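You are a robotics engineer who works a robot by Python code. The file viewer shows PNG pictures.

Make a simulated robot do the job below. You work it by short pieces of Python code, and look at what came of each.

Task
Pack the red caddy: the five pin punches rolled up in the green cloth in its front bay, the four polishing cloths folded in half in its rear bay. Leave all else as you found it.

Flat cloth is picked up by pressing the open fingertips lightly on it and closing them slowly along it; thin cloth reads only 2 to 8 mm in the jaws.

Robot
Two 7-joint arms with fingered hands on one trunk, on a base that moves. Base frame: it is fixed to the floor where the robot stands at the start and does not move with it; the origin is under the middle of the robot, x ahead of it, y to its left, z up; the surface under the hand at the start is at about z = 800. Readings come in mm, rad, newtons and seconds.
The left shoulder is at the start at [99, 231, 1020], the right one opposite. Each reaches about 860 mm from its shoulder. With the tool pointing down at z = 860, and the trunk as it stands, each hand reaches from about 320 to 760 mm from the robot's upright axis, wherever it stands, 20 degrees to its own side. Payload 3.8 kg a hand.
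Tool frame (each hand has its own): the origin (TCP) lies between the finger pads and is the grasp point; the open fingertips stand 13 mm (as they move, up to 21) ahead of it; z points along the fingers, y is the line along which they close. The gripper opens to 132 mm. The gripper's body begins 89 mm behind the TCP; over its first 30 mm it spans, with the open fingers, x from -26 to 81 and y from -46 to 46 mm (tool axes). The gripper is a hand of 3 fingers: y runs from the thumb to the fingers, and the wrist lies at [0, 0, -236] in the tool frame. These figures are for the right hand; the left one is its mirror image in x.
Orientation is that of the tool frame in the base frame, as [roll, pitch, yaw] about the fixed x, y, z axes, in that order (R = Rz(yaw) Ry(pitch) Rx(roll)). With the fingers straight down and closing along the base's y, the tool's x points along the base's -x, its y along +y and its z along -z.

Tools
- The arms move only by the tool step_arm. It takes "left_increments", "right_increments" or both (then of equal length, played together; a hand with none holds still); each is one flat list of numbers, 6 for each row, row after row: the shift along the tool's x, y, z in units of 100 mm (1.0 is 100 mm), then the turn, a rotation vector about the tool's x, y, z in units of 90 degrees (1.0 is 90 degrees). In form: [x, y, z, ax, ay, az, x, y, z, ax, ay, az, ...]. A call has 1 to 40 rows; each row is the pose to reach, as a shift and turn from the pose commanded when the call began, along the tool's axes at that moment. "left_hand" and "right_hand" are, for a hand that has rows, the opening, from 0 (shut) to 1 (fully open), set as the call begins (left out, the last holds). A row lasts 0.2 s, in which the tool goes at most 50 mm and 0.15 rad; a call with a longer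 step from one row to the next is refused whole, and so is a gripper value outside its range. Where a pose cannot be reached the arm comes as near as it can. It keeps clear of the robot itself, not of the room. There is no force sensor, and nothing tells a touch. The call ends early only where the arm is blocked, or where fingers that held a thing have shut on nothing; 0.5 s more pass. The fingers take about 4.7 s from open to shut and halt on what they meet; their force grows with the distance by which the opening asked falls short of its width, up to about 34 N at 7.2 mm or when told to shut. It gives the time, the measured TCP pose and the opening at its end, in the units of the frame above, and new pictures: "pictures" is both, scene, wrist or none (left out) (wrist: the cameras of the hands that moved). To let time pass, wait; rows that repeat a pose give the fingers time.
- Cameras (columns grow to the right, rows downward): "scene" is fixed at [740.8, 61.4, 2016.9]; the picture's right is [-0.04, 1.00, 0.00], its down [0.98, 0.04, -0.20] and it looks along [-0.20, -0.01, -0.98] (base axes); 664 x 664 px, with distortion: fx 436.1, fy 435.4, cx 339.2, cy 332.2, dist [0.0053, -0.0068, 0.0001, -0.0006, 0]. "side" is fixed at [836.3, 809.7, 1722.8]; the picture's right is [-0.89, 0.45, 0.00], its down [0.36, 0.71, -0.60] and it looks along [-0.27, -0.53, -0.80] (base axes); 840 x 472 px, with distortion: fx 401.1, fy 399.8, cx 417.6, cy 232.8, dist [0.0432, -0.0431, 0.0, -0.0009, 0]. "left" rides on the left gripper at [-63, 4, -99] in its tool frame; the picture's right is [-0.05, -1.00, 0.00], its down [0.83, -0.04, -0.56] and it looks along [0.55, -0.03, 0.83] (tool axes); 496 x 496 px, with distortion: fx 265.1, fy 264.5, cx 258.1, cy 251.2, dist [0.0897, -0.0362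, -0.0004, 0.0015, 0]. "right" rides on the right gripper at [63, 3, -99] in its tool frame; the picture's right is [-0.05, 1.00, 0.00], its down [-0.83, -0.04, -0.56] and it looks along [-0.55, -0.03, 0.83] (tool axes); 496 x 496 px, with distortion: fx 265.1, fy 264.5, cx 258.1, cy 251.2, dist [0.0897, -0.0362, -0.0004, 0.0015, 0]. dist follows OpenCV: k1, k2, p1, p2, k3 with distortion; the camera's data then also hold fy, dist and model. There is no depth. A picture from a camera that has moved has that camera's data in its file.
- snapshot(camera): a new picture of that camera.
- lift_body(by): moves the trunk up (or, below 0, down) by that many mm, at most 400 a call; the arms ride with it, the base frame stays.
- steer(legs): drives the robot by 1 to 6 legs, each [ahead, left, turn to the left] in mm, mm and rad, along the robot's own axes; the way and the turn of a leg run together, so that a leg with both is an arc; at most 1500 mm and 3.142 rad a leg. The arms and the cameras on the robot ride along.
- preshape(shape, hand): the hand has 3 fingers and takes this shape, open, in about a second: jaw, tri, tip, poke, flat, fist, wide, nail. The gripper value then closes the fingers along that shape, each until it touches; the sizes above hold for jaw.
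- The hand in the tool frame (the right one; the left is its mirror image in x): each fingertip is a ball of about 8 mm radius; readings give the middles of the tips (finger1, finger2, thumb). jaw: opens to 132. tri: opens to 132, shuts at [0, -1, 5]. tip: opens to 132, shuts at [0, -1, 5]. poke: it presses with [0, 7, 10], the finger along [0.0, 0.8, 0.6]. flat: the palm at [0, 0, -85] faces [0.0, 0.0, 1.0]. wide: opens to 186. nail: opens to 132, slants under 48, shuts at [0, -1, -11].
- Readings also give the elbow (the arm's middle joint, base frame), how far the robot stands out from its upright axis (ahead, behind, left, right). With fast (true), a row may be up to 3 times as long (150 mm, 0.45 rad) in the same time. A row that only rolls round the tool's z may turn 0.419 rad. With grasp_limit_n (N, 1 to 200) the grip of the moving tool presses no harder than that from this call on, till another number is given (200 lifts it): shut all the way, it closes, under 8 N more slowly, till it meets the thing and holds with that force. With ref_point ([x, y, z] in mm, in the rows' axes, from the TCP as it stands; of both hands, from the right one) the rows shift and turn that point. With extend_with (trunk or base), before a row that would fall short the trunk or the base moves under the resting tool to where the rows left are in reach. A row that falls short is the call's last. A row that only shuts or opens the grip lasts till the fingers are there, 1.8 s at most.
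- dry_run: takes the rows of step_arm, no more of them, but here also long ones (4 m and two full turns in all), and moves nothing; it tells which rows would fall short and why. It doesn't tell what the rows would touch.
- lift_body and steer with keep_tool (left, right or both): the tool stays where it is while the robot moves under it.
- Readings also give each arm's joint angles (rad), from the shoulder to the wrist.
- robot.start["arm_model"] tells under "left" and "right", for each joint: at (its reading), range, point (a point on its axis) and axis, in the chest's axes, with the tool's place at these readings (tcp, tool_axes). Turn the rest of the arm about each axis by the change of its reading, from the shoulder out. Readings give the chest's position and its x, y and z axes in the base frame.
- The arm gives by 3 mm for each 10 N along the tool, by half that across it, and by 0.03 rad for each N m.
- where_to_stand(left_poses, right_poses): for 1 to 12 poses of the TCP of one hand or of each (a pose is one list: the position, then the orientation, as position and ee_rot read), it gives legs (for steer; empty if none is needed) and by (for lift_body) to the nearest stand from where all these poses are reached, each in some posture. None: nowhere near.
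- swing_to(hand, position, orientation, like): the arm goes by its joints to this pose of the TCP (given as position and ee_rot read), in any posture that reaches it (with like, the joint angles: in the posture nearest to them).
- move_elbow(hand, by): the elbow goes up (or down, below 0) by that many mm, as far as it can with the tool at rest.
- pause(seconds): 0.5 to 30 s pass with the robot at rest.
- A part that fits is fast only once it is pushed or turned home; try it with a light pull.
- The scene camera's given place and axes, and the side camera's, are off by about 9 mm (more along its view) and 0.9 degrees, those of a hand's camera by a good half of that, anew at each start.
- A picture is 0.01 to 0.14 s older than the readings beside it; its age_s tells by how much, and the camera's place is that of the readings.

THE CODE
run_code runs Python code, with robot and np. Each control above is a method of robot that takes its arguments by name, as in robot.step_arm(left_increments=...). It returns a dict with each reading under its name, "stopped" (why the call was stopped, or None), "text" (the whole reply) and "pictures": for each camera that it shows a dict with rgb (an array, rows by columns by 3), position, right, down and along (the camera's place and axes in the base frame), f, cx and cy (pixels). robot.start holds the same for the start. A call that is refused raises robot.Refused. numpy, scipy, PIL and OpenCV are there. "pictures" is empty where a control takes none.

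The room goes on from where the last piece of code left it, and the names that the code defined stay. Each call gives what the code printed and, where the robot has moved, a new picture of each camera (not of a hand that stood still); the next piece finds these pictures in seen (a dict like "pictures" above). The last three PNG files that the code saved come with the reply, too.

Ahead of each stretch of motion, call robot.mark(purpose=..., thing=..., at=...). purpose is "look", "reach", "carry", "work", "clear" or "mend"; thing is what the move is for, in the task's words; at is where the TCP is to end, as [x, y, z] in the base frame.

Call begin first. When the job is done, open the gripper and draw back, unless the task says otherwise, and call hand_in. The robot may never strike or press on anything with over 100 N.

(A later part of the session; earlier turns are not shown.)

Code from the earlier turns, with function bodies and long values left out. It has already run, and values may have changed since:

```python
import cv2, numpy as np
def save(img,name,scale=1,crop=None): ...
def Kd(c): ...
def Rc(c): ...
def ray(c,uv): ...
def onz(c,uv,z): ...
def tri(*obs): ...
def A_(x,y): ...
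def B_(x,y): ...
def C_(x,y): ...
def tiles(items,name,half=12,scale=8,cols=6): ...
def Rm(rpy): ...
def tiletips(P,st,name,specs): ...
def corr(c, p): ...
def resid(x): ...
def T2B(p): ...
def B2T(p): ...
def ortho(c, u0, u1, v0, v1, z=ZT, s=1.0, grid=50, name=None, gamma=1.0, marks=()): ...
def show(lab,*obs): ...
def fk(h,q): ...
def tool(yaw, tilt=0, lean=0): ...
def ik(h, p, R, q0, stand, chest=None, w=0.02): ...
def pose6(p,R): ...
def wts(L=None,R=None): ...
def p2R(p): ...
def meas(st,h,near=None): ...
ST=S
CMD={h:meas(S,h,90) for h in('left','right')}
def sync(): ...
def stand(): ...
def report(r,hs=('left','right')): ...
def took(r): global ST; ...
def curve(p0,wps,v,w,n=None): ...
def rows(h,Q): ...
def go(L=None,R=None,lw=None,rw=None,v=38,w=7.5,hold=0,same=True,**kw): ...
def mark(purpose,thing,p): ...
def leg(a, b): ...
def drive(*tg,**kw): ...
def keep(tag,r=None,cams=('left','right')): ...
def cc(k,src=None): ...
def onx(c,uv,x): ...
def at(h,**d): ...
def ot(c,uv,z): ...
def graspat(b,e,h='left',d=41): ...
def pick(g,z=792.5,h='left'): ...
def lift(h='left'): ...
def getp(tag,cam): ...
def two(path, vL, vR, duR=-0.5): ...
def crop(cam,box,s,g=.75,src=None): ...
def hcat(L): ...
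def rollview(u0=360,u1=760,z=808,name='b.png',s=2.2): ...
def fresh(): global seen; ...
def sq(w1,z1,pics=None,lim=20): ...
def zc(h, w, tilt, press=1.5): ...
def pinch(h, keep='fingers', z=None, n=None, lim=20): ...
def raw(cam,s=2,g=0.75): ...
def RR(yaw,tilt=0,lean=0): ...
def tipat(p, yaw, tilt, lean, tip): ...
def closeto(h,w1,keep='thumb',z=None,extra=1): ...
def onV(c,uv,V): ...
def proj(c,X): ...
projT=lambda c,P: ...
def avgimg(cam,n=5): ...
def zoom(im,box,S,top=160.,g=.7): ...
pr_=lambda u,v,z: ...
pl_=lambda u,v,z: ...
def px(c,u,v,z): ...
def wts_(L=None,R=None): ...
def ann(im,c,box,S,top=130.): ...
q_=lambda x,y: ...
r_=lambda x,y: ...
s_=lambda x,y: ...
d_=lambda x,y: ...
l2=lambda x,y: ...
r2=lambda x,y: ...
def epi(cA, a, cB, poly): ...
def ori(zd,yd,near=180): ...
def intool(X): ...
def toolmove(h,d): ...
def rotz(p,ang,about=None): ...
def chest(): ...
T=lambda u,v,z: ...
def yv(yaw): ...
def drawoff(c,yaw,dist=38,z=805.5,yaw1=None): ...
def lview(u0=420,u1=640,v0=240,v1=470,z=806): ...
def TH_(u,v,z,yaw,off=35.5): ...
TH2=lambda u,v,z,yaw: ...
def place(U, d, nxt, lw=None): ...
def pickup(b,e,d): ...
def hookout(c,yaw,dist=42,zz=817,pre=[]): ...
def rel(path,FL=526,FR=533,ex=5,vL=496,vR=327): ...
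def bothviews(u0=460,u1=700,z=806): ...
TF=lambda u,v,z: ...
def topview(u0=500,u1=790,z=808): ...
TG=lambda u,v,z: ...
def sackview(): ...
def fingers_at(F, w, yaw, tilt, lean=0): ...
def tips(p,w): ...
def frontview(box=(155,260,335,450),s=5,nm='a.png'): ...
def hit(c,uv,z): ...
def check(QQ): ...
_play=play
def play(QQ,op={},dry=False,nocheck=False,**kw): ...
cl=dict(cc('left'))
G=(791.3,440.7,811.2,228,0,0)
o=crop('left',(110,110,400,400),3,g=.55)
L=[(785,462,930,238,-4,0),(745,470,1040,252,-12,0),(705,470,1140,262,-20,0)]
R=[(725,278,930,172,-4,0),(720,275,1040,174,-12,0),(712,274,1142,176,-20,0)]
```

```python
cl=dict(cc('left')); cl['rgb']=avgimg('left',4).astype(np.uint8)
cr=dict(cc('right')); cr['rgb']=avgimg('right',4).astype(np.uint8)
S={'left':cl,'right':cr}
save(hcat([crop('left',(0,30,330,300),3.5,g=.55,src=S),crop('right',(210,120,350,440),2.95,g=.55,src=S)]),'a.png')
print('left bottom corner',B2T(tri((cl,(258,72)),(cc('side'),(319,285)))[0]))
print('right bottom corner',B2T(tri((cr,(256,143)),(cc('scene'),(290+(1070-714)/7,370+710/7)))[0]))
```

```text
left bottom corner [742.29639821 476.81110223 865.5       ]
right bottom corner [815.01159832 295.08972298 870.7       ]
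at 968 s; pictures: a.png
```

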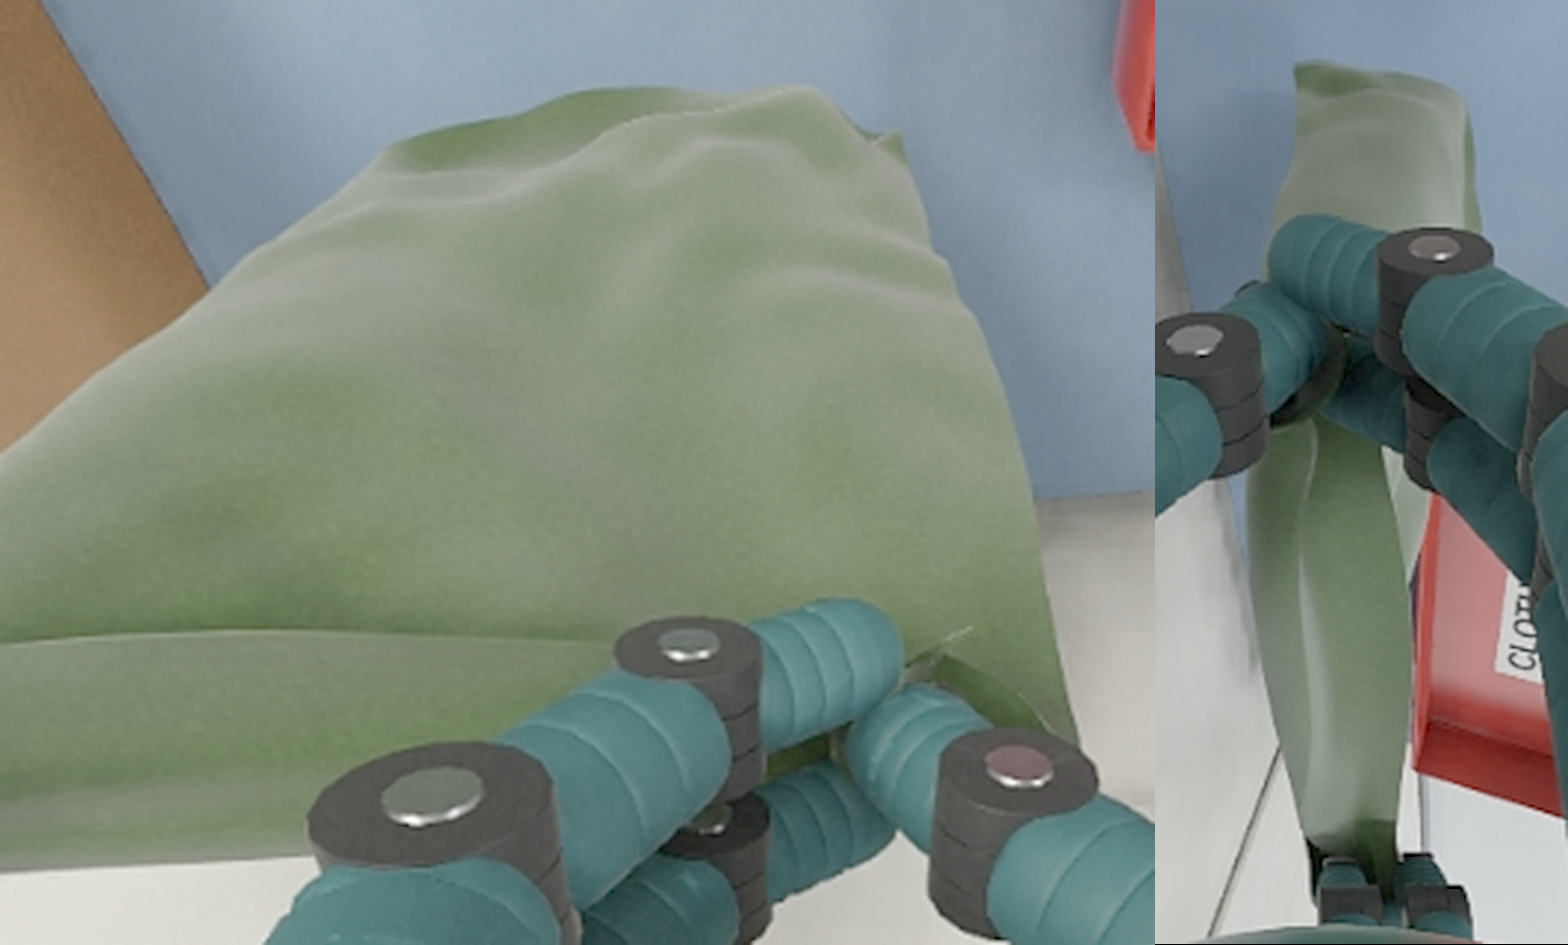

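```python
mark('carry','green cloth',(660,470,1165))
go(L=[(660,472,1165,268,-18,0)],R=[(664,273,1166,110,-18,0)],v=20,w=7,hold=2)
fresh()
save(hcat([crop('side',(270,100,440,320),4.2,g=.55),crop('scene',(290,360,450,490),7,g=.55)]),'a.png')
```

```text
t 971.0 stopped None
  left [ 659.5  472.2 1165.5  268.   -17.8   -0.1] off [-0.5  0.2  0.5  0.   0.2 -0.1] w 0.0 tips [[-12.7, 6.0, 6.8], [12.3, 5.4, 4.7], [-0.1, -4.0, 4.2]]
  right [ 663.7  275.8 1165.1  110.3  -17.7    0.1] off [-0.3  2.8 -0.9  0.3  0.3  0.1] w 0.0 tips [[11.6, 2.1, 6.0], [-12.6, 7.2, 7.4], [-0.6, -4.1, 4.0]]
at 971 s; pictures: scene, right, left, side, a.png
```

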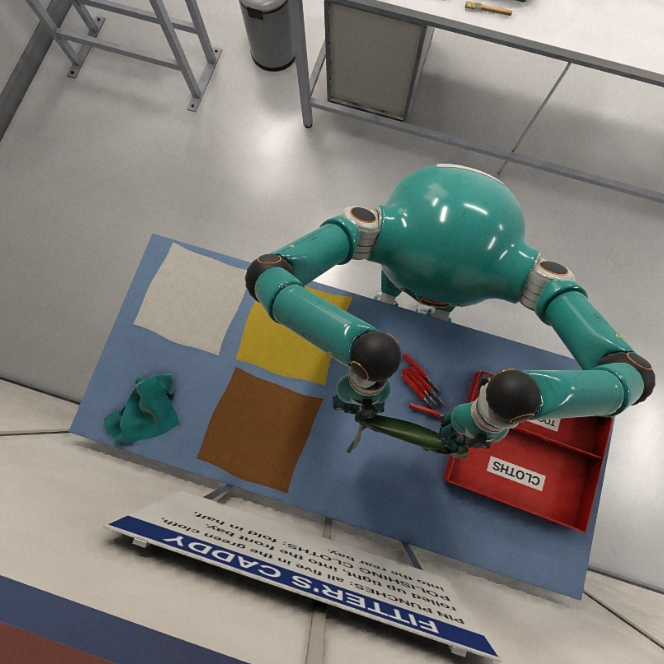

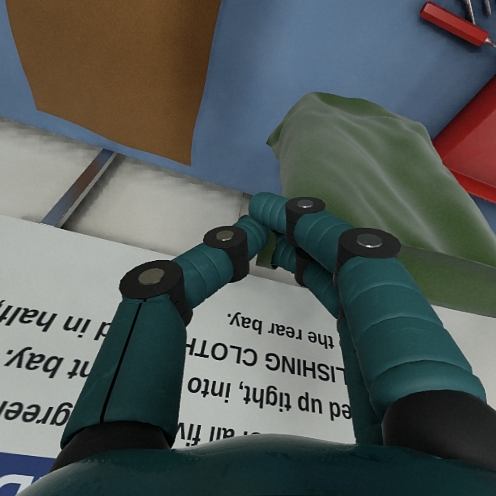

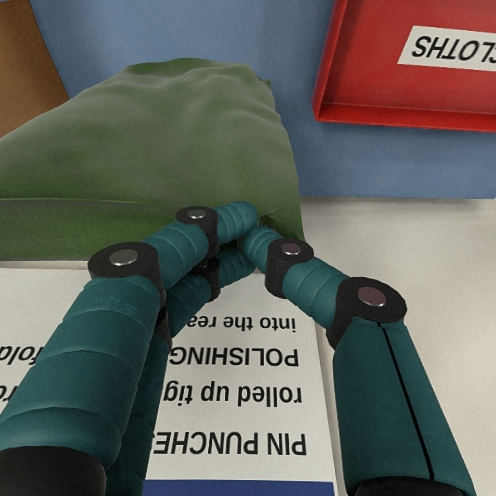

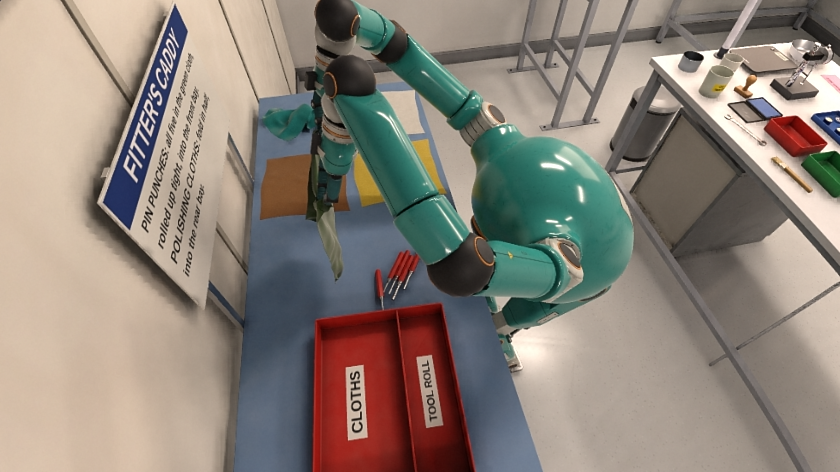

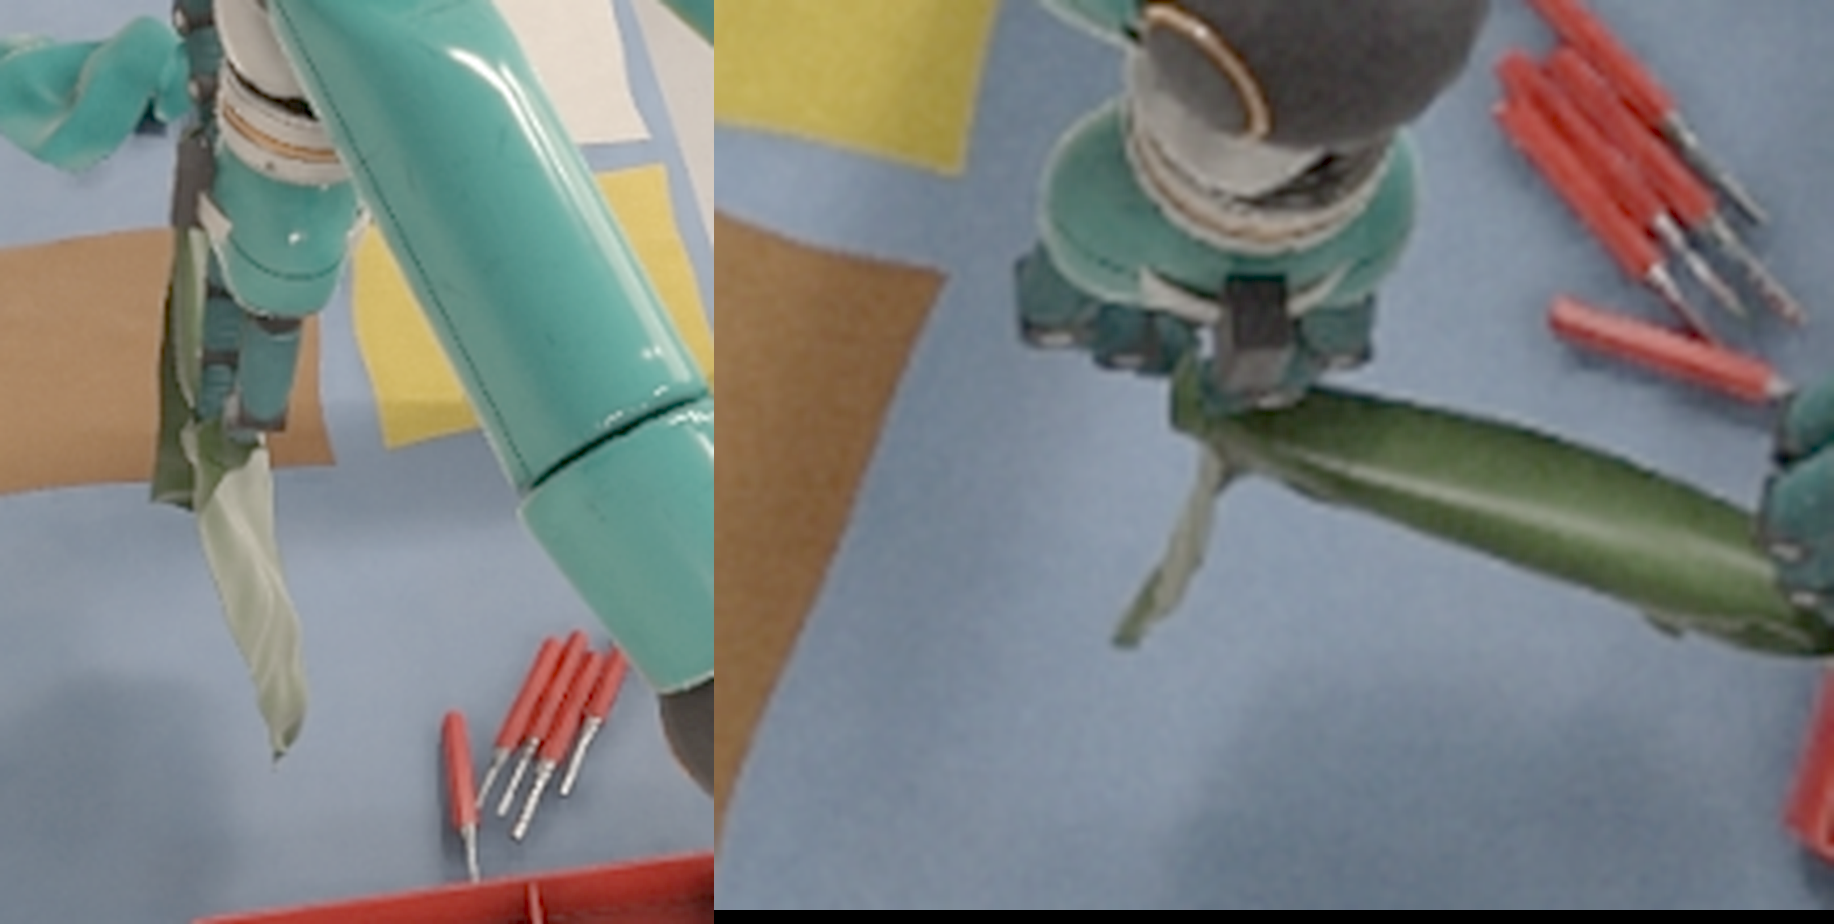

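```python
mark('carry','green cloth',(572,790,1165))
r=drive((70,715,0))
fresh()
o=[]
for k in('left','right'): o.append(ortho(cc(k),420,800,530,960,z=852,s=2.2,grid=20,gamma=.6))
save(hcat(o),'a.png')
```

```text
stand [ 67.5 722.7  -0. ]
t 974.5 stopped None
  left [ 570.1  803.6 1165.9  268.2  -17.8   -0.2] off [0. 0. 0. 0. 0. 0.] w 0.0 tips [[-12.7, 6.0, 6.8], [12.3, 5.4, 4.7], [-0.1, -4.0, 4.2]]
  right [ 574.2  606.9 1165.9  110.4  -17.7   -0.1] off [0. 0. 0. 0. 0. 0.] w 0.0 tips [[11.6, 2.1, 6.0], [-11.9, 8.6, 6.7], [-0.6, -4.1, 4.0]]
at 976 s; pictures: scene, right, left, side, a.png
```

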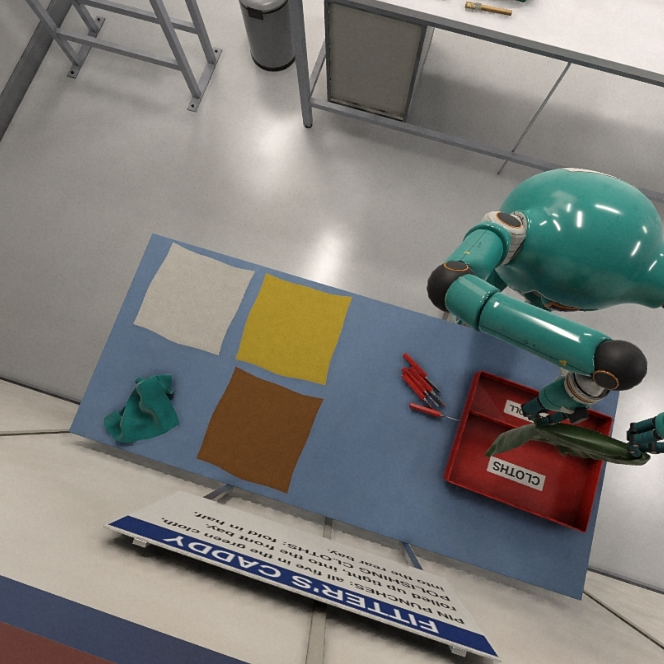

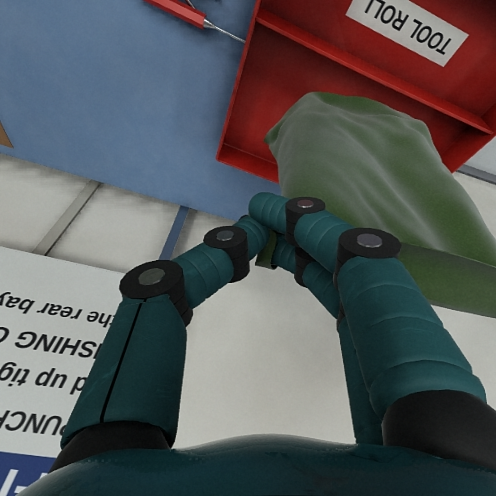

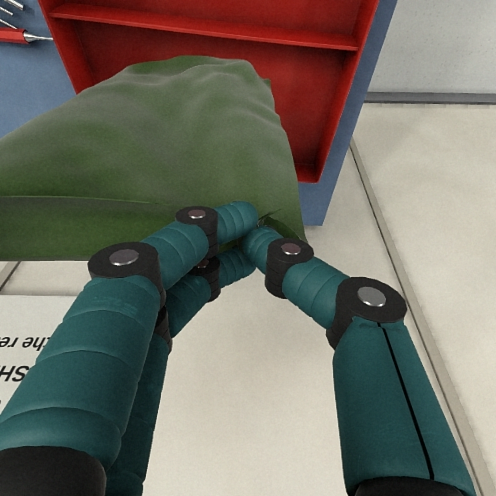

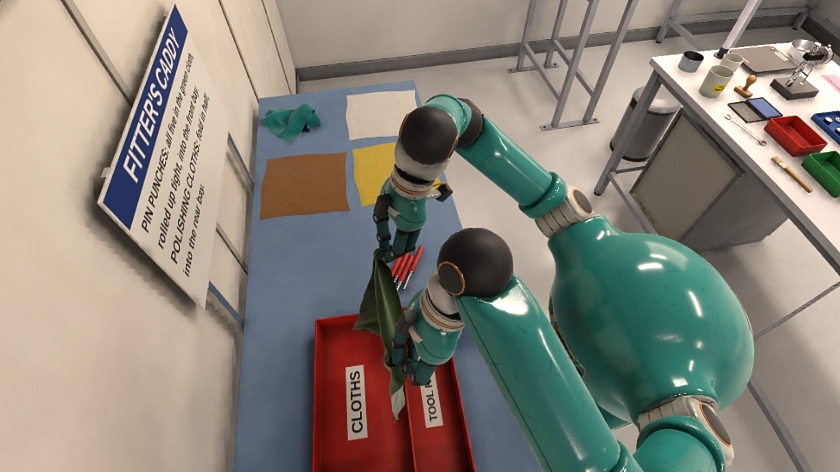

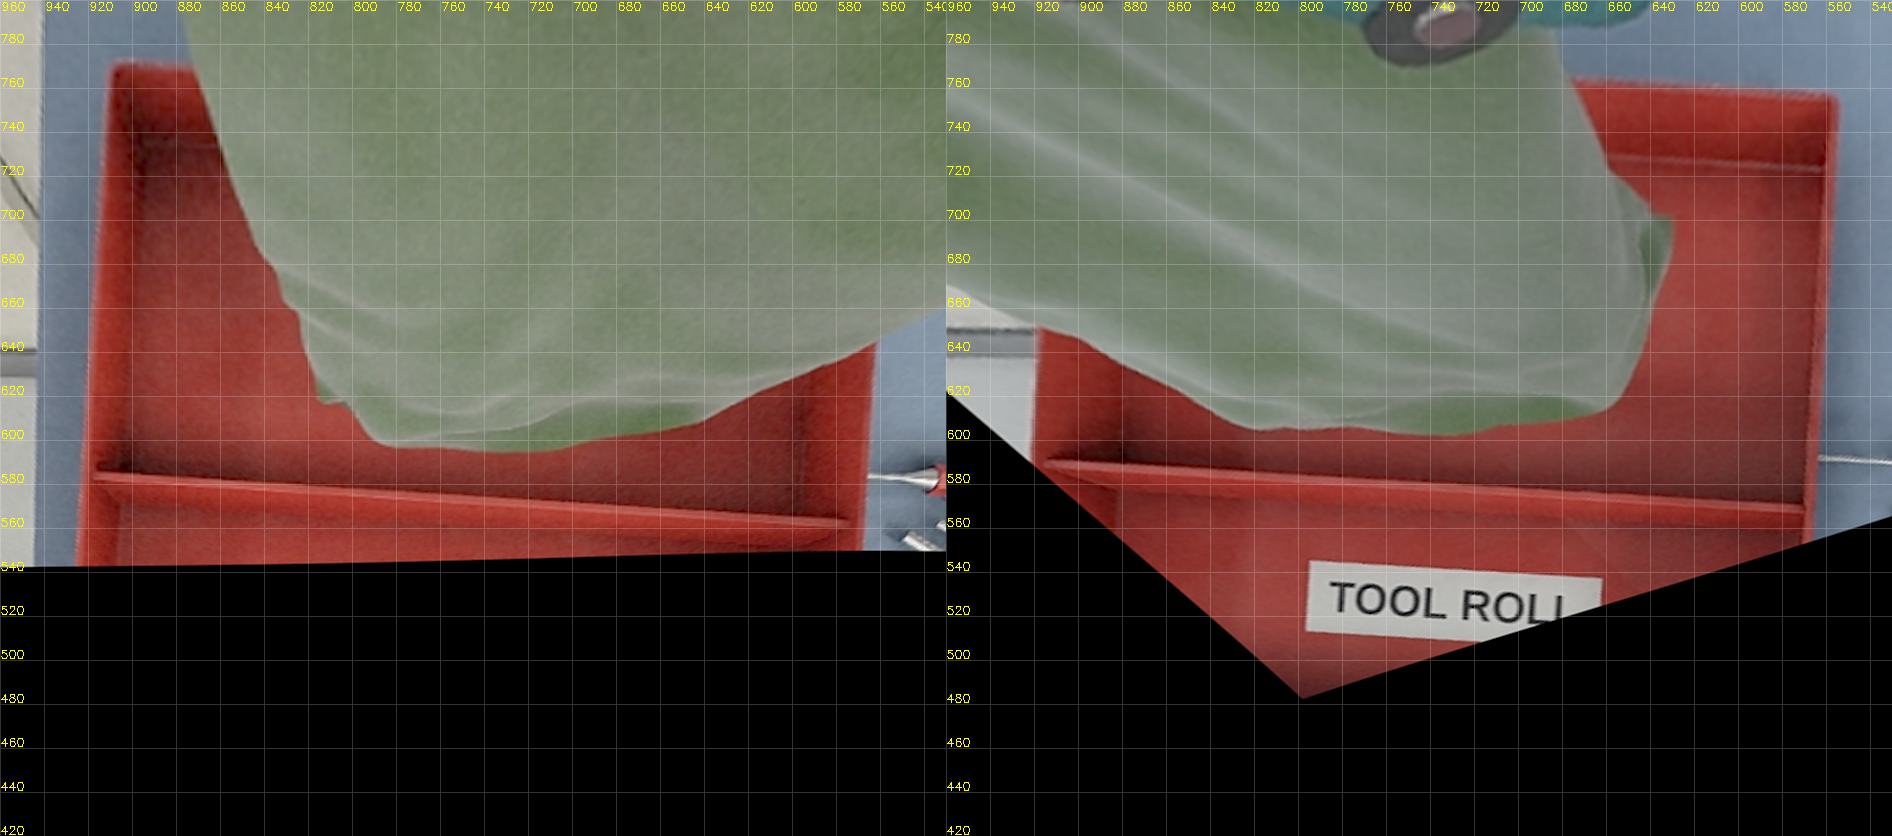

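```python
def two(u,v,z,t=-18,yl=268,yr=105,sep=197,sk=5):
    return (u,v+sep/2,z,yl,t,0),(u-sk,v-sep/2,z+1,yr,t,0)
W=[two(640,692,1145,-22),two(662,688,1095,-22),two(650,705,1072,-20),two(615,740,1056,-17),two(565,750,1036,-12)]
mark('carry','green cloth',W[-1][0])
go(L=[w[0] for w in W],R=[w[1] for w in W],v=18,hold=1)
def bayview(u0=420,u1=780,z=803,s=2.3,cams=('scene','side'),n=3):
    fresh(); out=[]
    for k in cams:
        c=dict(cc(k)); c['rgb']=avgimg(k,n).astype(np.uint8); out.append(ortho(c,u0,u1,555,945,z=z,s=s,grid=20,gamma=.55))
    save(hcat(out),'b.png')
bayview()
save(hcat([crop('left',(0,0,496,330),1.85,g=.55),crop('right',(0,0,496,330),1.85,g=.55)]),'a.png')
```

```text
t 980.1 stopped None
  left [ 565.6  845.8 1036.1  267.8  -12.1   -0. ] off [ 0.6 -2.7  0.1 -0.2 -0.1 -0. ] w 0.0 tips [[-12.7, 6.0, 6.8], [12.3, 5.4, 4.7], [-0.1, -4.0, 4.2]]
  right [ 561.1  650.7 1037.1  104.7  -12.1    0.1] off [ 1.1 -0.8  0.1 -0.3 -0.1  0.1] w 0.0 tips [[11.8, 3.4, 5.7], [-12.3, 6.2, 6.4], [-0.6, -4.1, 4.0]]
at 980 s; pictures: scene, right, left, side, b.png, a.png
```

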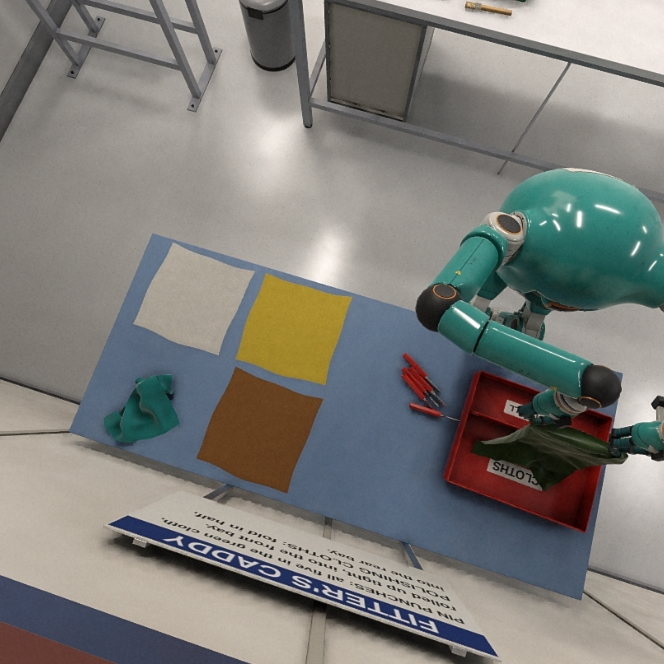

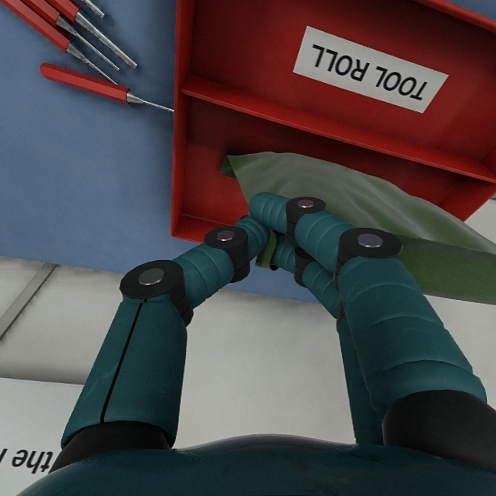

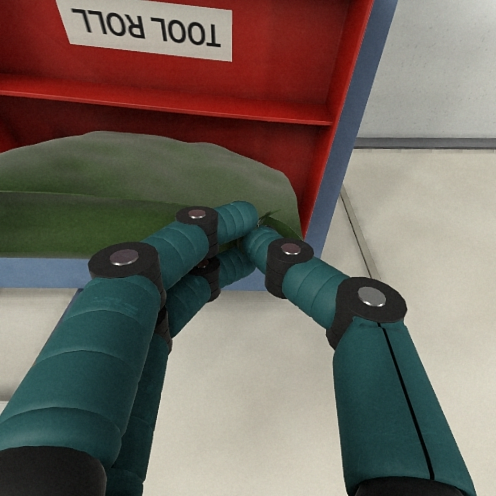

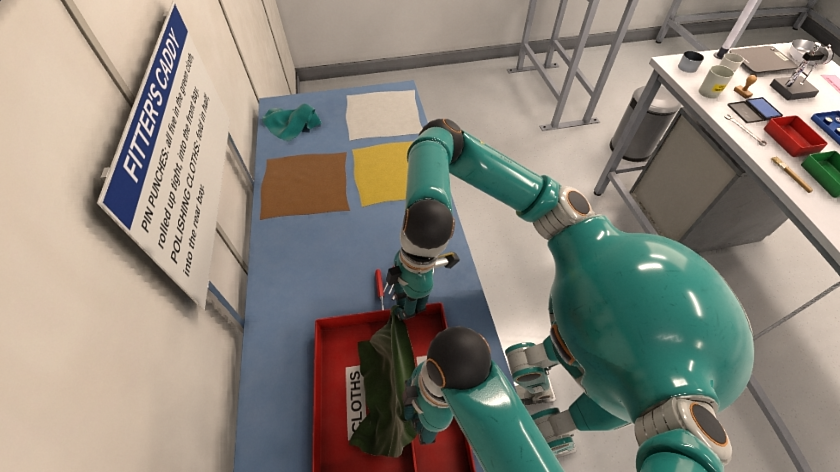

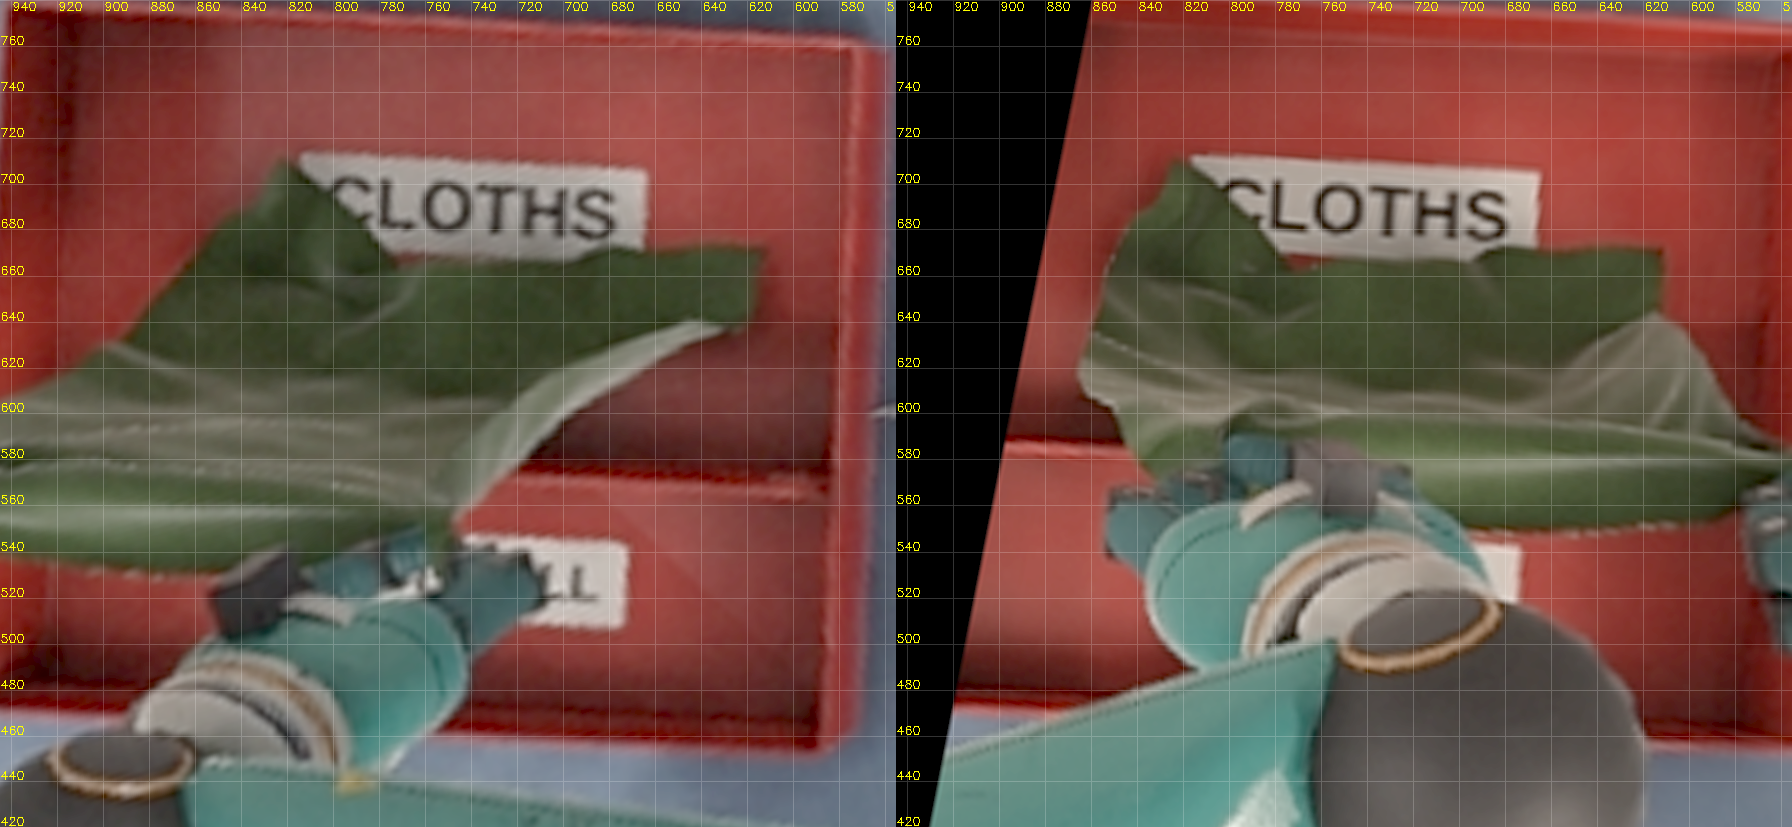

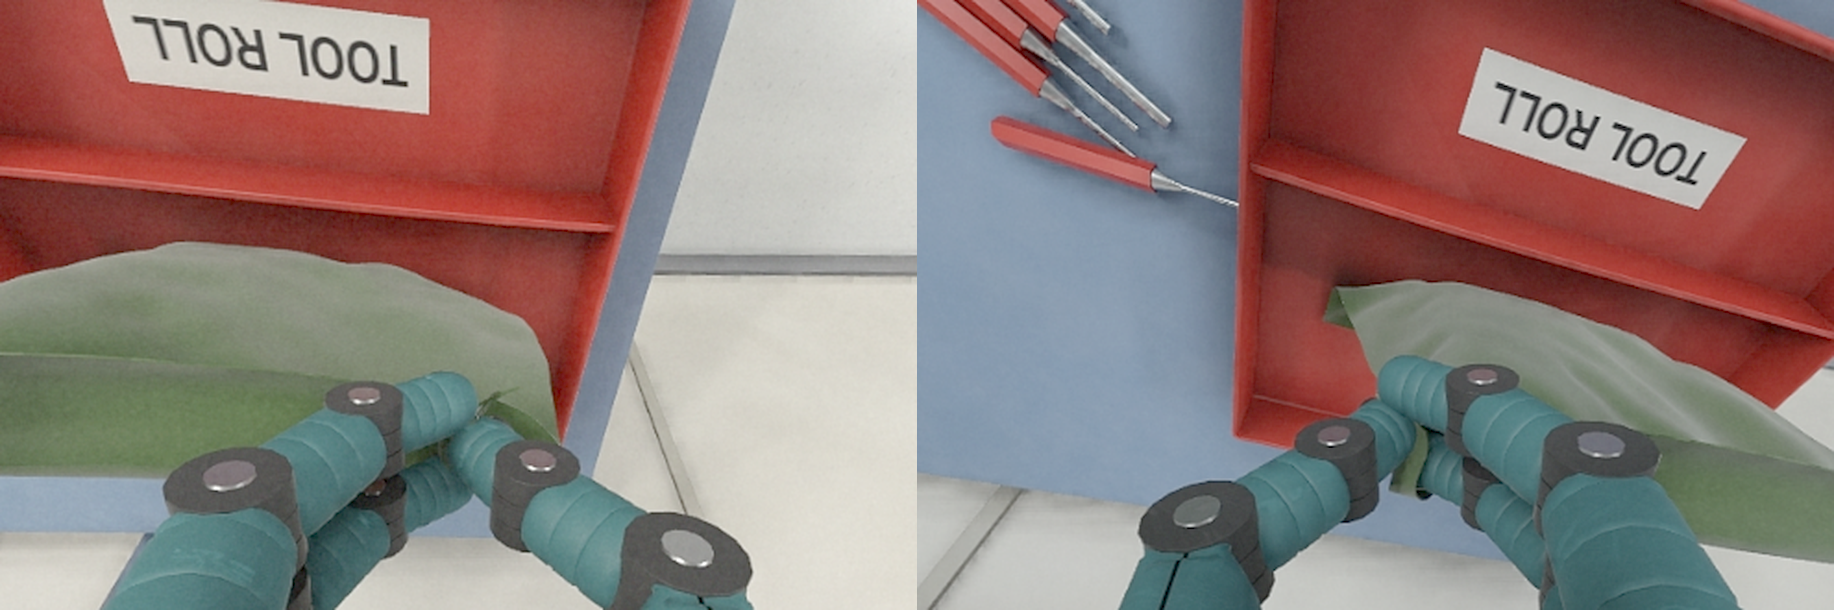

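```python
import inspect
fresh()
print(CMD, ST)
bayview()
```

```text
{'left': array([ 565. ,  848.5, 1036. ,  268. ,  -12. ,    0. ]), 'right': array([ 560. ,  651.5, 1037. ,  105. ,  -12. ,    0. ])} {'stopped': None, 'text': "time: 980.1\nleft_position: [772.8, 661.9, 1036.1]\nleft_ee_rot: [-3.134, -0.211, -0.312]\nleft_width: 0.0\nleft_shape: jaw\nleft_fingertips: [[-12.7, 6.0, 6.8], [12.3, 5.4, 4.7], [-0.1, -4.0, 4.2]]\nleft_joint angles: [2.651, 1.152, -1.4, 1.751, -1.187, 1.728, 2.733]\nleft_elbow: [683.8, 958.9, 1183.0]\nright_position: [715.8, 475.2, 1037.1]\nright_ee_rot: [-3.089, 0.204, 3.131]\nright_width: 0.0\nright_shape: jaw\nright_fingertips: [[11.8, 3.4, 5.7], [-12.3, 6.2, 6.4], [-0.6, -4.1, 4.0]]\nright_joint angles: [2.587, 1.016, -1.276, 1.7, 1.911, -1.785, -0.524]\nright_elbow: [512.9, 249.9, 1175.0]\nleft joints allow a turn about the tool's z of: [5.76, -0.349]\nright joints allow a turn about the tool's z of: [3.665, -2.443]\ntrunk travel left (down, up): [-300.0, 182.0]\nrobot x, y, heading: [261.6, 676.7, -0.27]\nstands out: [520.0, 290.0, 450.0, 410.0]\nchest position: [314.8, 664.7, 1000.8]\nchest axes: [[0.8118, -0.2265, -0.5382], [0.2687, 0.9632, -0.0002], [0.5184, -0.1444, 0.8428]]", 'time': 980.1, 'left_position': [772.8, 661.9, 1036.1], 'left_ee_rot': [-3.134, -0.211, -0.312], 'left_width': 0.0, 'left_shape': 'jaw', 'left_fingertips': [[-12.7, 6.0, 6.8], [12.3, 5.4, 4.7], [-0.1, -4.0, 4.2]], 'left_joint angles': [2.651, 1.152, -1.4, 1.751, -1.187, 1.728, 2.733], 'left_elbow': [683.8, 958.9, 1183.0], 'right_position': [715.8, 475.2, 1037.1], 'right_ee_rot': [-3.089, 0.204, 3.131], 'right_width': 0.0, 'right_shape': 'jaw', 'right_fingertips': [[11.8, 3.4, 5.7], [-12.3, 6.2, 6.4], [-0.6, -4.1, 4.0]], 'right_joint angles': [2.587, 1.016, -1.276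, 1.7, 1.911, -1.785, -0.524], 'right_elbow': [512.9, 249.9, 1175.0], "left joints allow a turn about the tool's z of": [5.76, -0.349], "right joints allow a turn about the tool's z of": [3.665, -2.443], 'trunk travel left (down, up)': [-300.0, 182.0], 'robot x, y, heading': [261.6, 676.7, -0.27], 'stands out': [520.0, 290.0, 450.0, 410.0], 'chest position': [314.8, 664.7, 1000.8], 'chest axes': [[0.8118, -0.2265, -0.5382], [0.2687, 0.9632, -0.0002], [0.5184, -0.1444, 0.8428]], 'pictures': {}}
at 980 s; pictures: b.png
```

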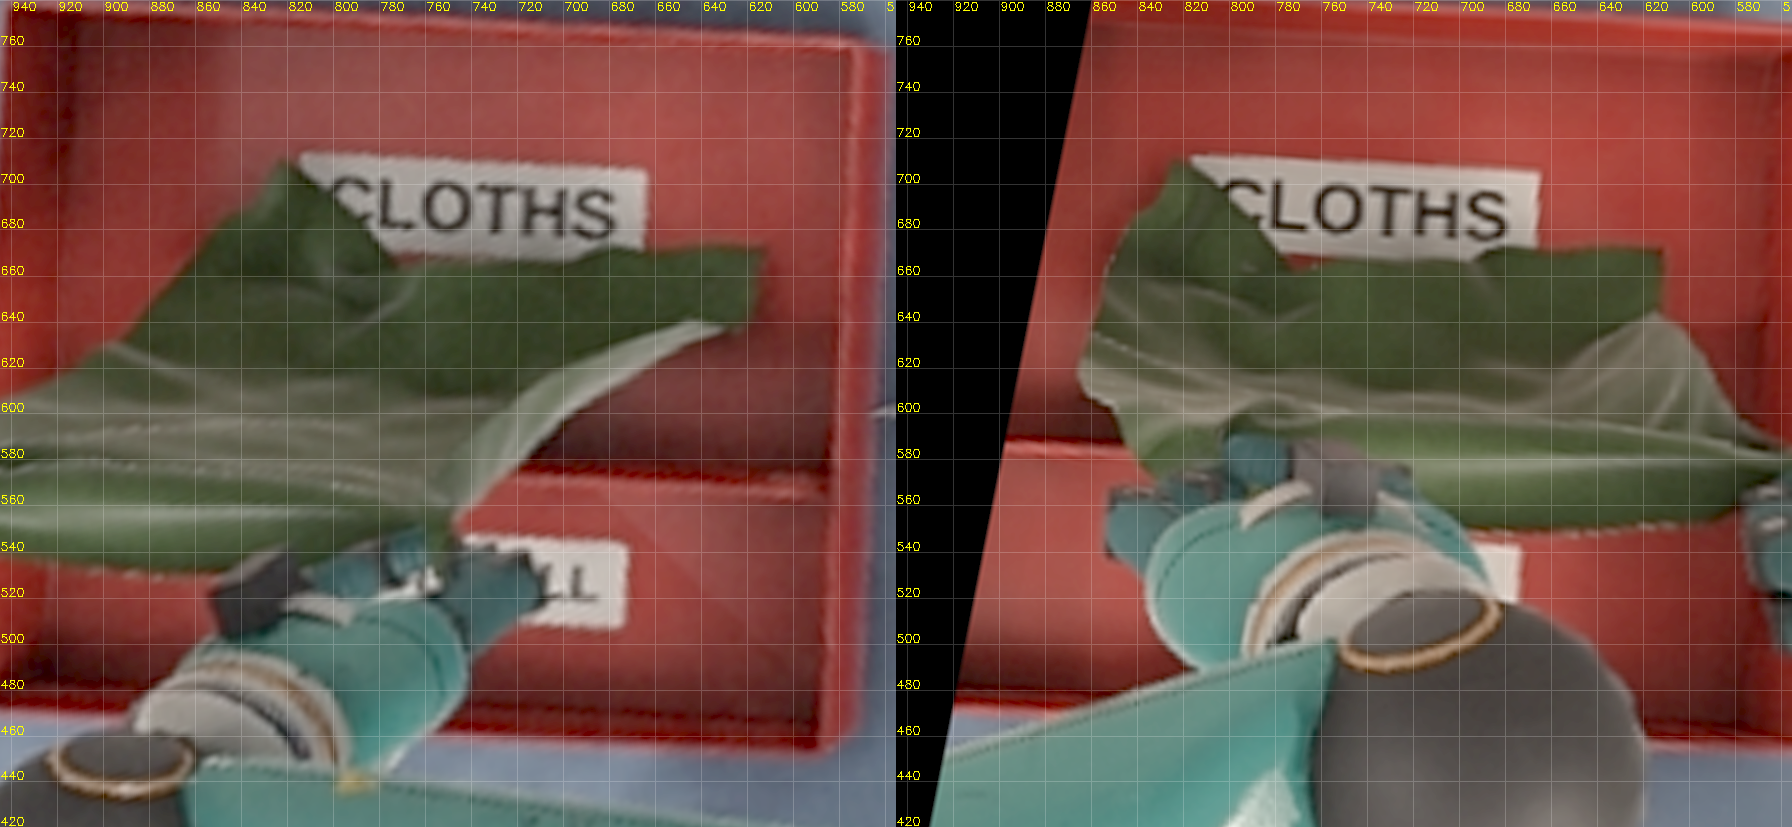

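```python
fresh()
from PIL import Image
save(hcat([Image.fromarray(seen['left']['rgb']).resize((900,900)),Image.fromarray(seen['right']['rgb']).resize((900,900))]),'a.png')
save(hcat([Image.fromarray(seen['scene']['rgb']).resize((1100,1100))]),'c.png')
save(Image.fromarray(seen['side']['rgb']).resize((1680,944)),'d.png')
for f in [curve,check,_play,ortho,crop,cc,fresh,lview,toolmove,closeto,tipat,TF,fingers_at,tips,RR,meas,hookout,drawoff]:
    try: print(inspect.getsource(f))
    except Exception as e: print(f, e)
```

```text
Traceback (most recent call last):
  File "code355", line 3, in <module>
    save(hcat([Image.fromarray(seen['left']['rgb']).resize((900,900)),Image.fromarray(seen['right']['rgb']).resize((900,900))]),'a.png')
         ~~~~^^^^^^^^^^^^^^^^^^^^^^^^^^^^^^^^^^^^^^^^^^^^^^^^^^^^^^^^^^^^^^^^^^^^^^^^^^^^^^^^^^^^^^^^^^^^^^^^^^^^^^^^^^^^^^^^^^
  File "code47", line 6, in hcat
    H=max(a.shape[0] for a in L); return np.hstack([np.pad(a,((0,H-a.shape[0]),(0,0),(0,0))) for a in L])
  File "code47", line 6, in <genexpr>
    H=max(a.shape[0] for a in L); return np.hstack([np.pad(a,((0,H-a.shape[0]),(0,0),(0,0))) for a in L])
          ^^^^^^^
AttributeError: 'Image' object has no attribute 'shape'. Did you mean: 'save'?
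at 980 s; pictures: none, as the robot has not moved
```

```python
import cv2
def big(k,s=1.8,g=.7):
    a=seen[k]['rgb']; a=(255*(a/255.)**g).astype(np.uint8)
    return cv2.resize(a,None,fx=s,fy=s,interpolation=cv2.INTER_CUBIC)
save(hcat([big('left'),big('right')]),'a.png')
save(big('scene',1.7),'c.png')
save(big('side',2),'d.png')
```

```text
at 980 s; pictures: a.png, c.png, d.png
```

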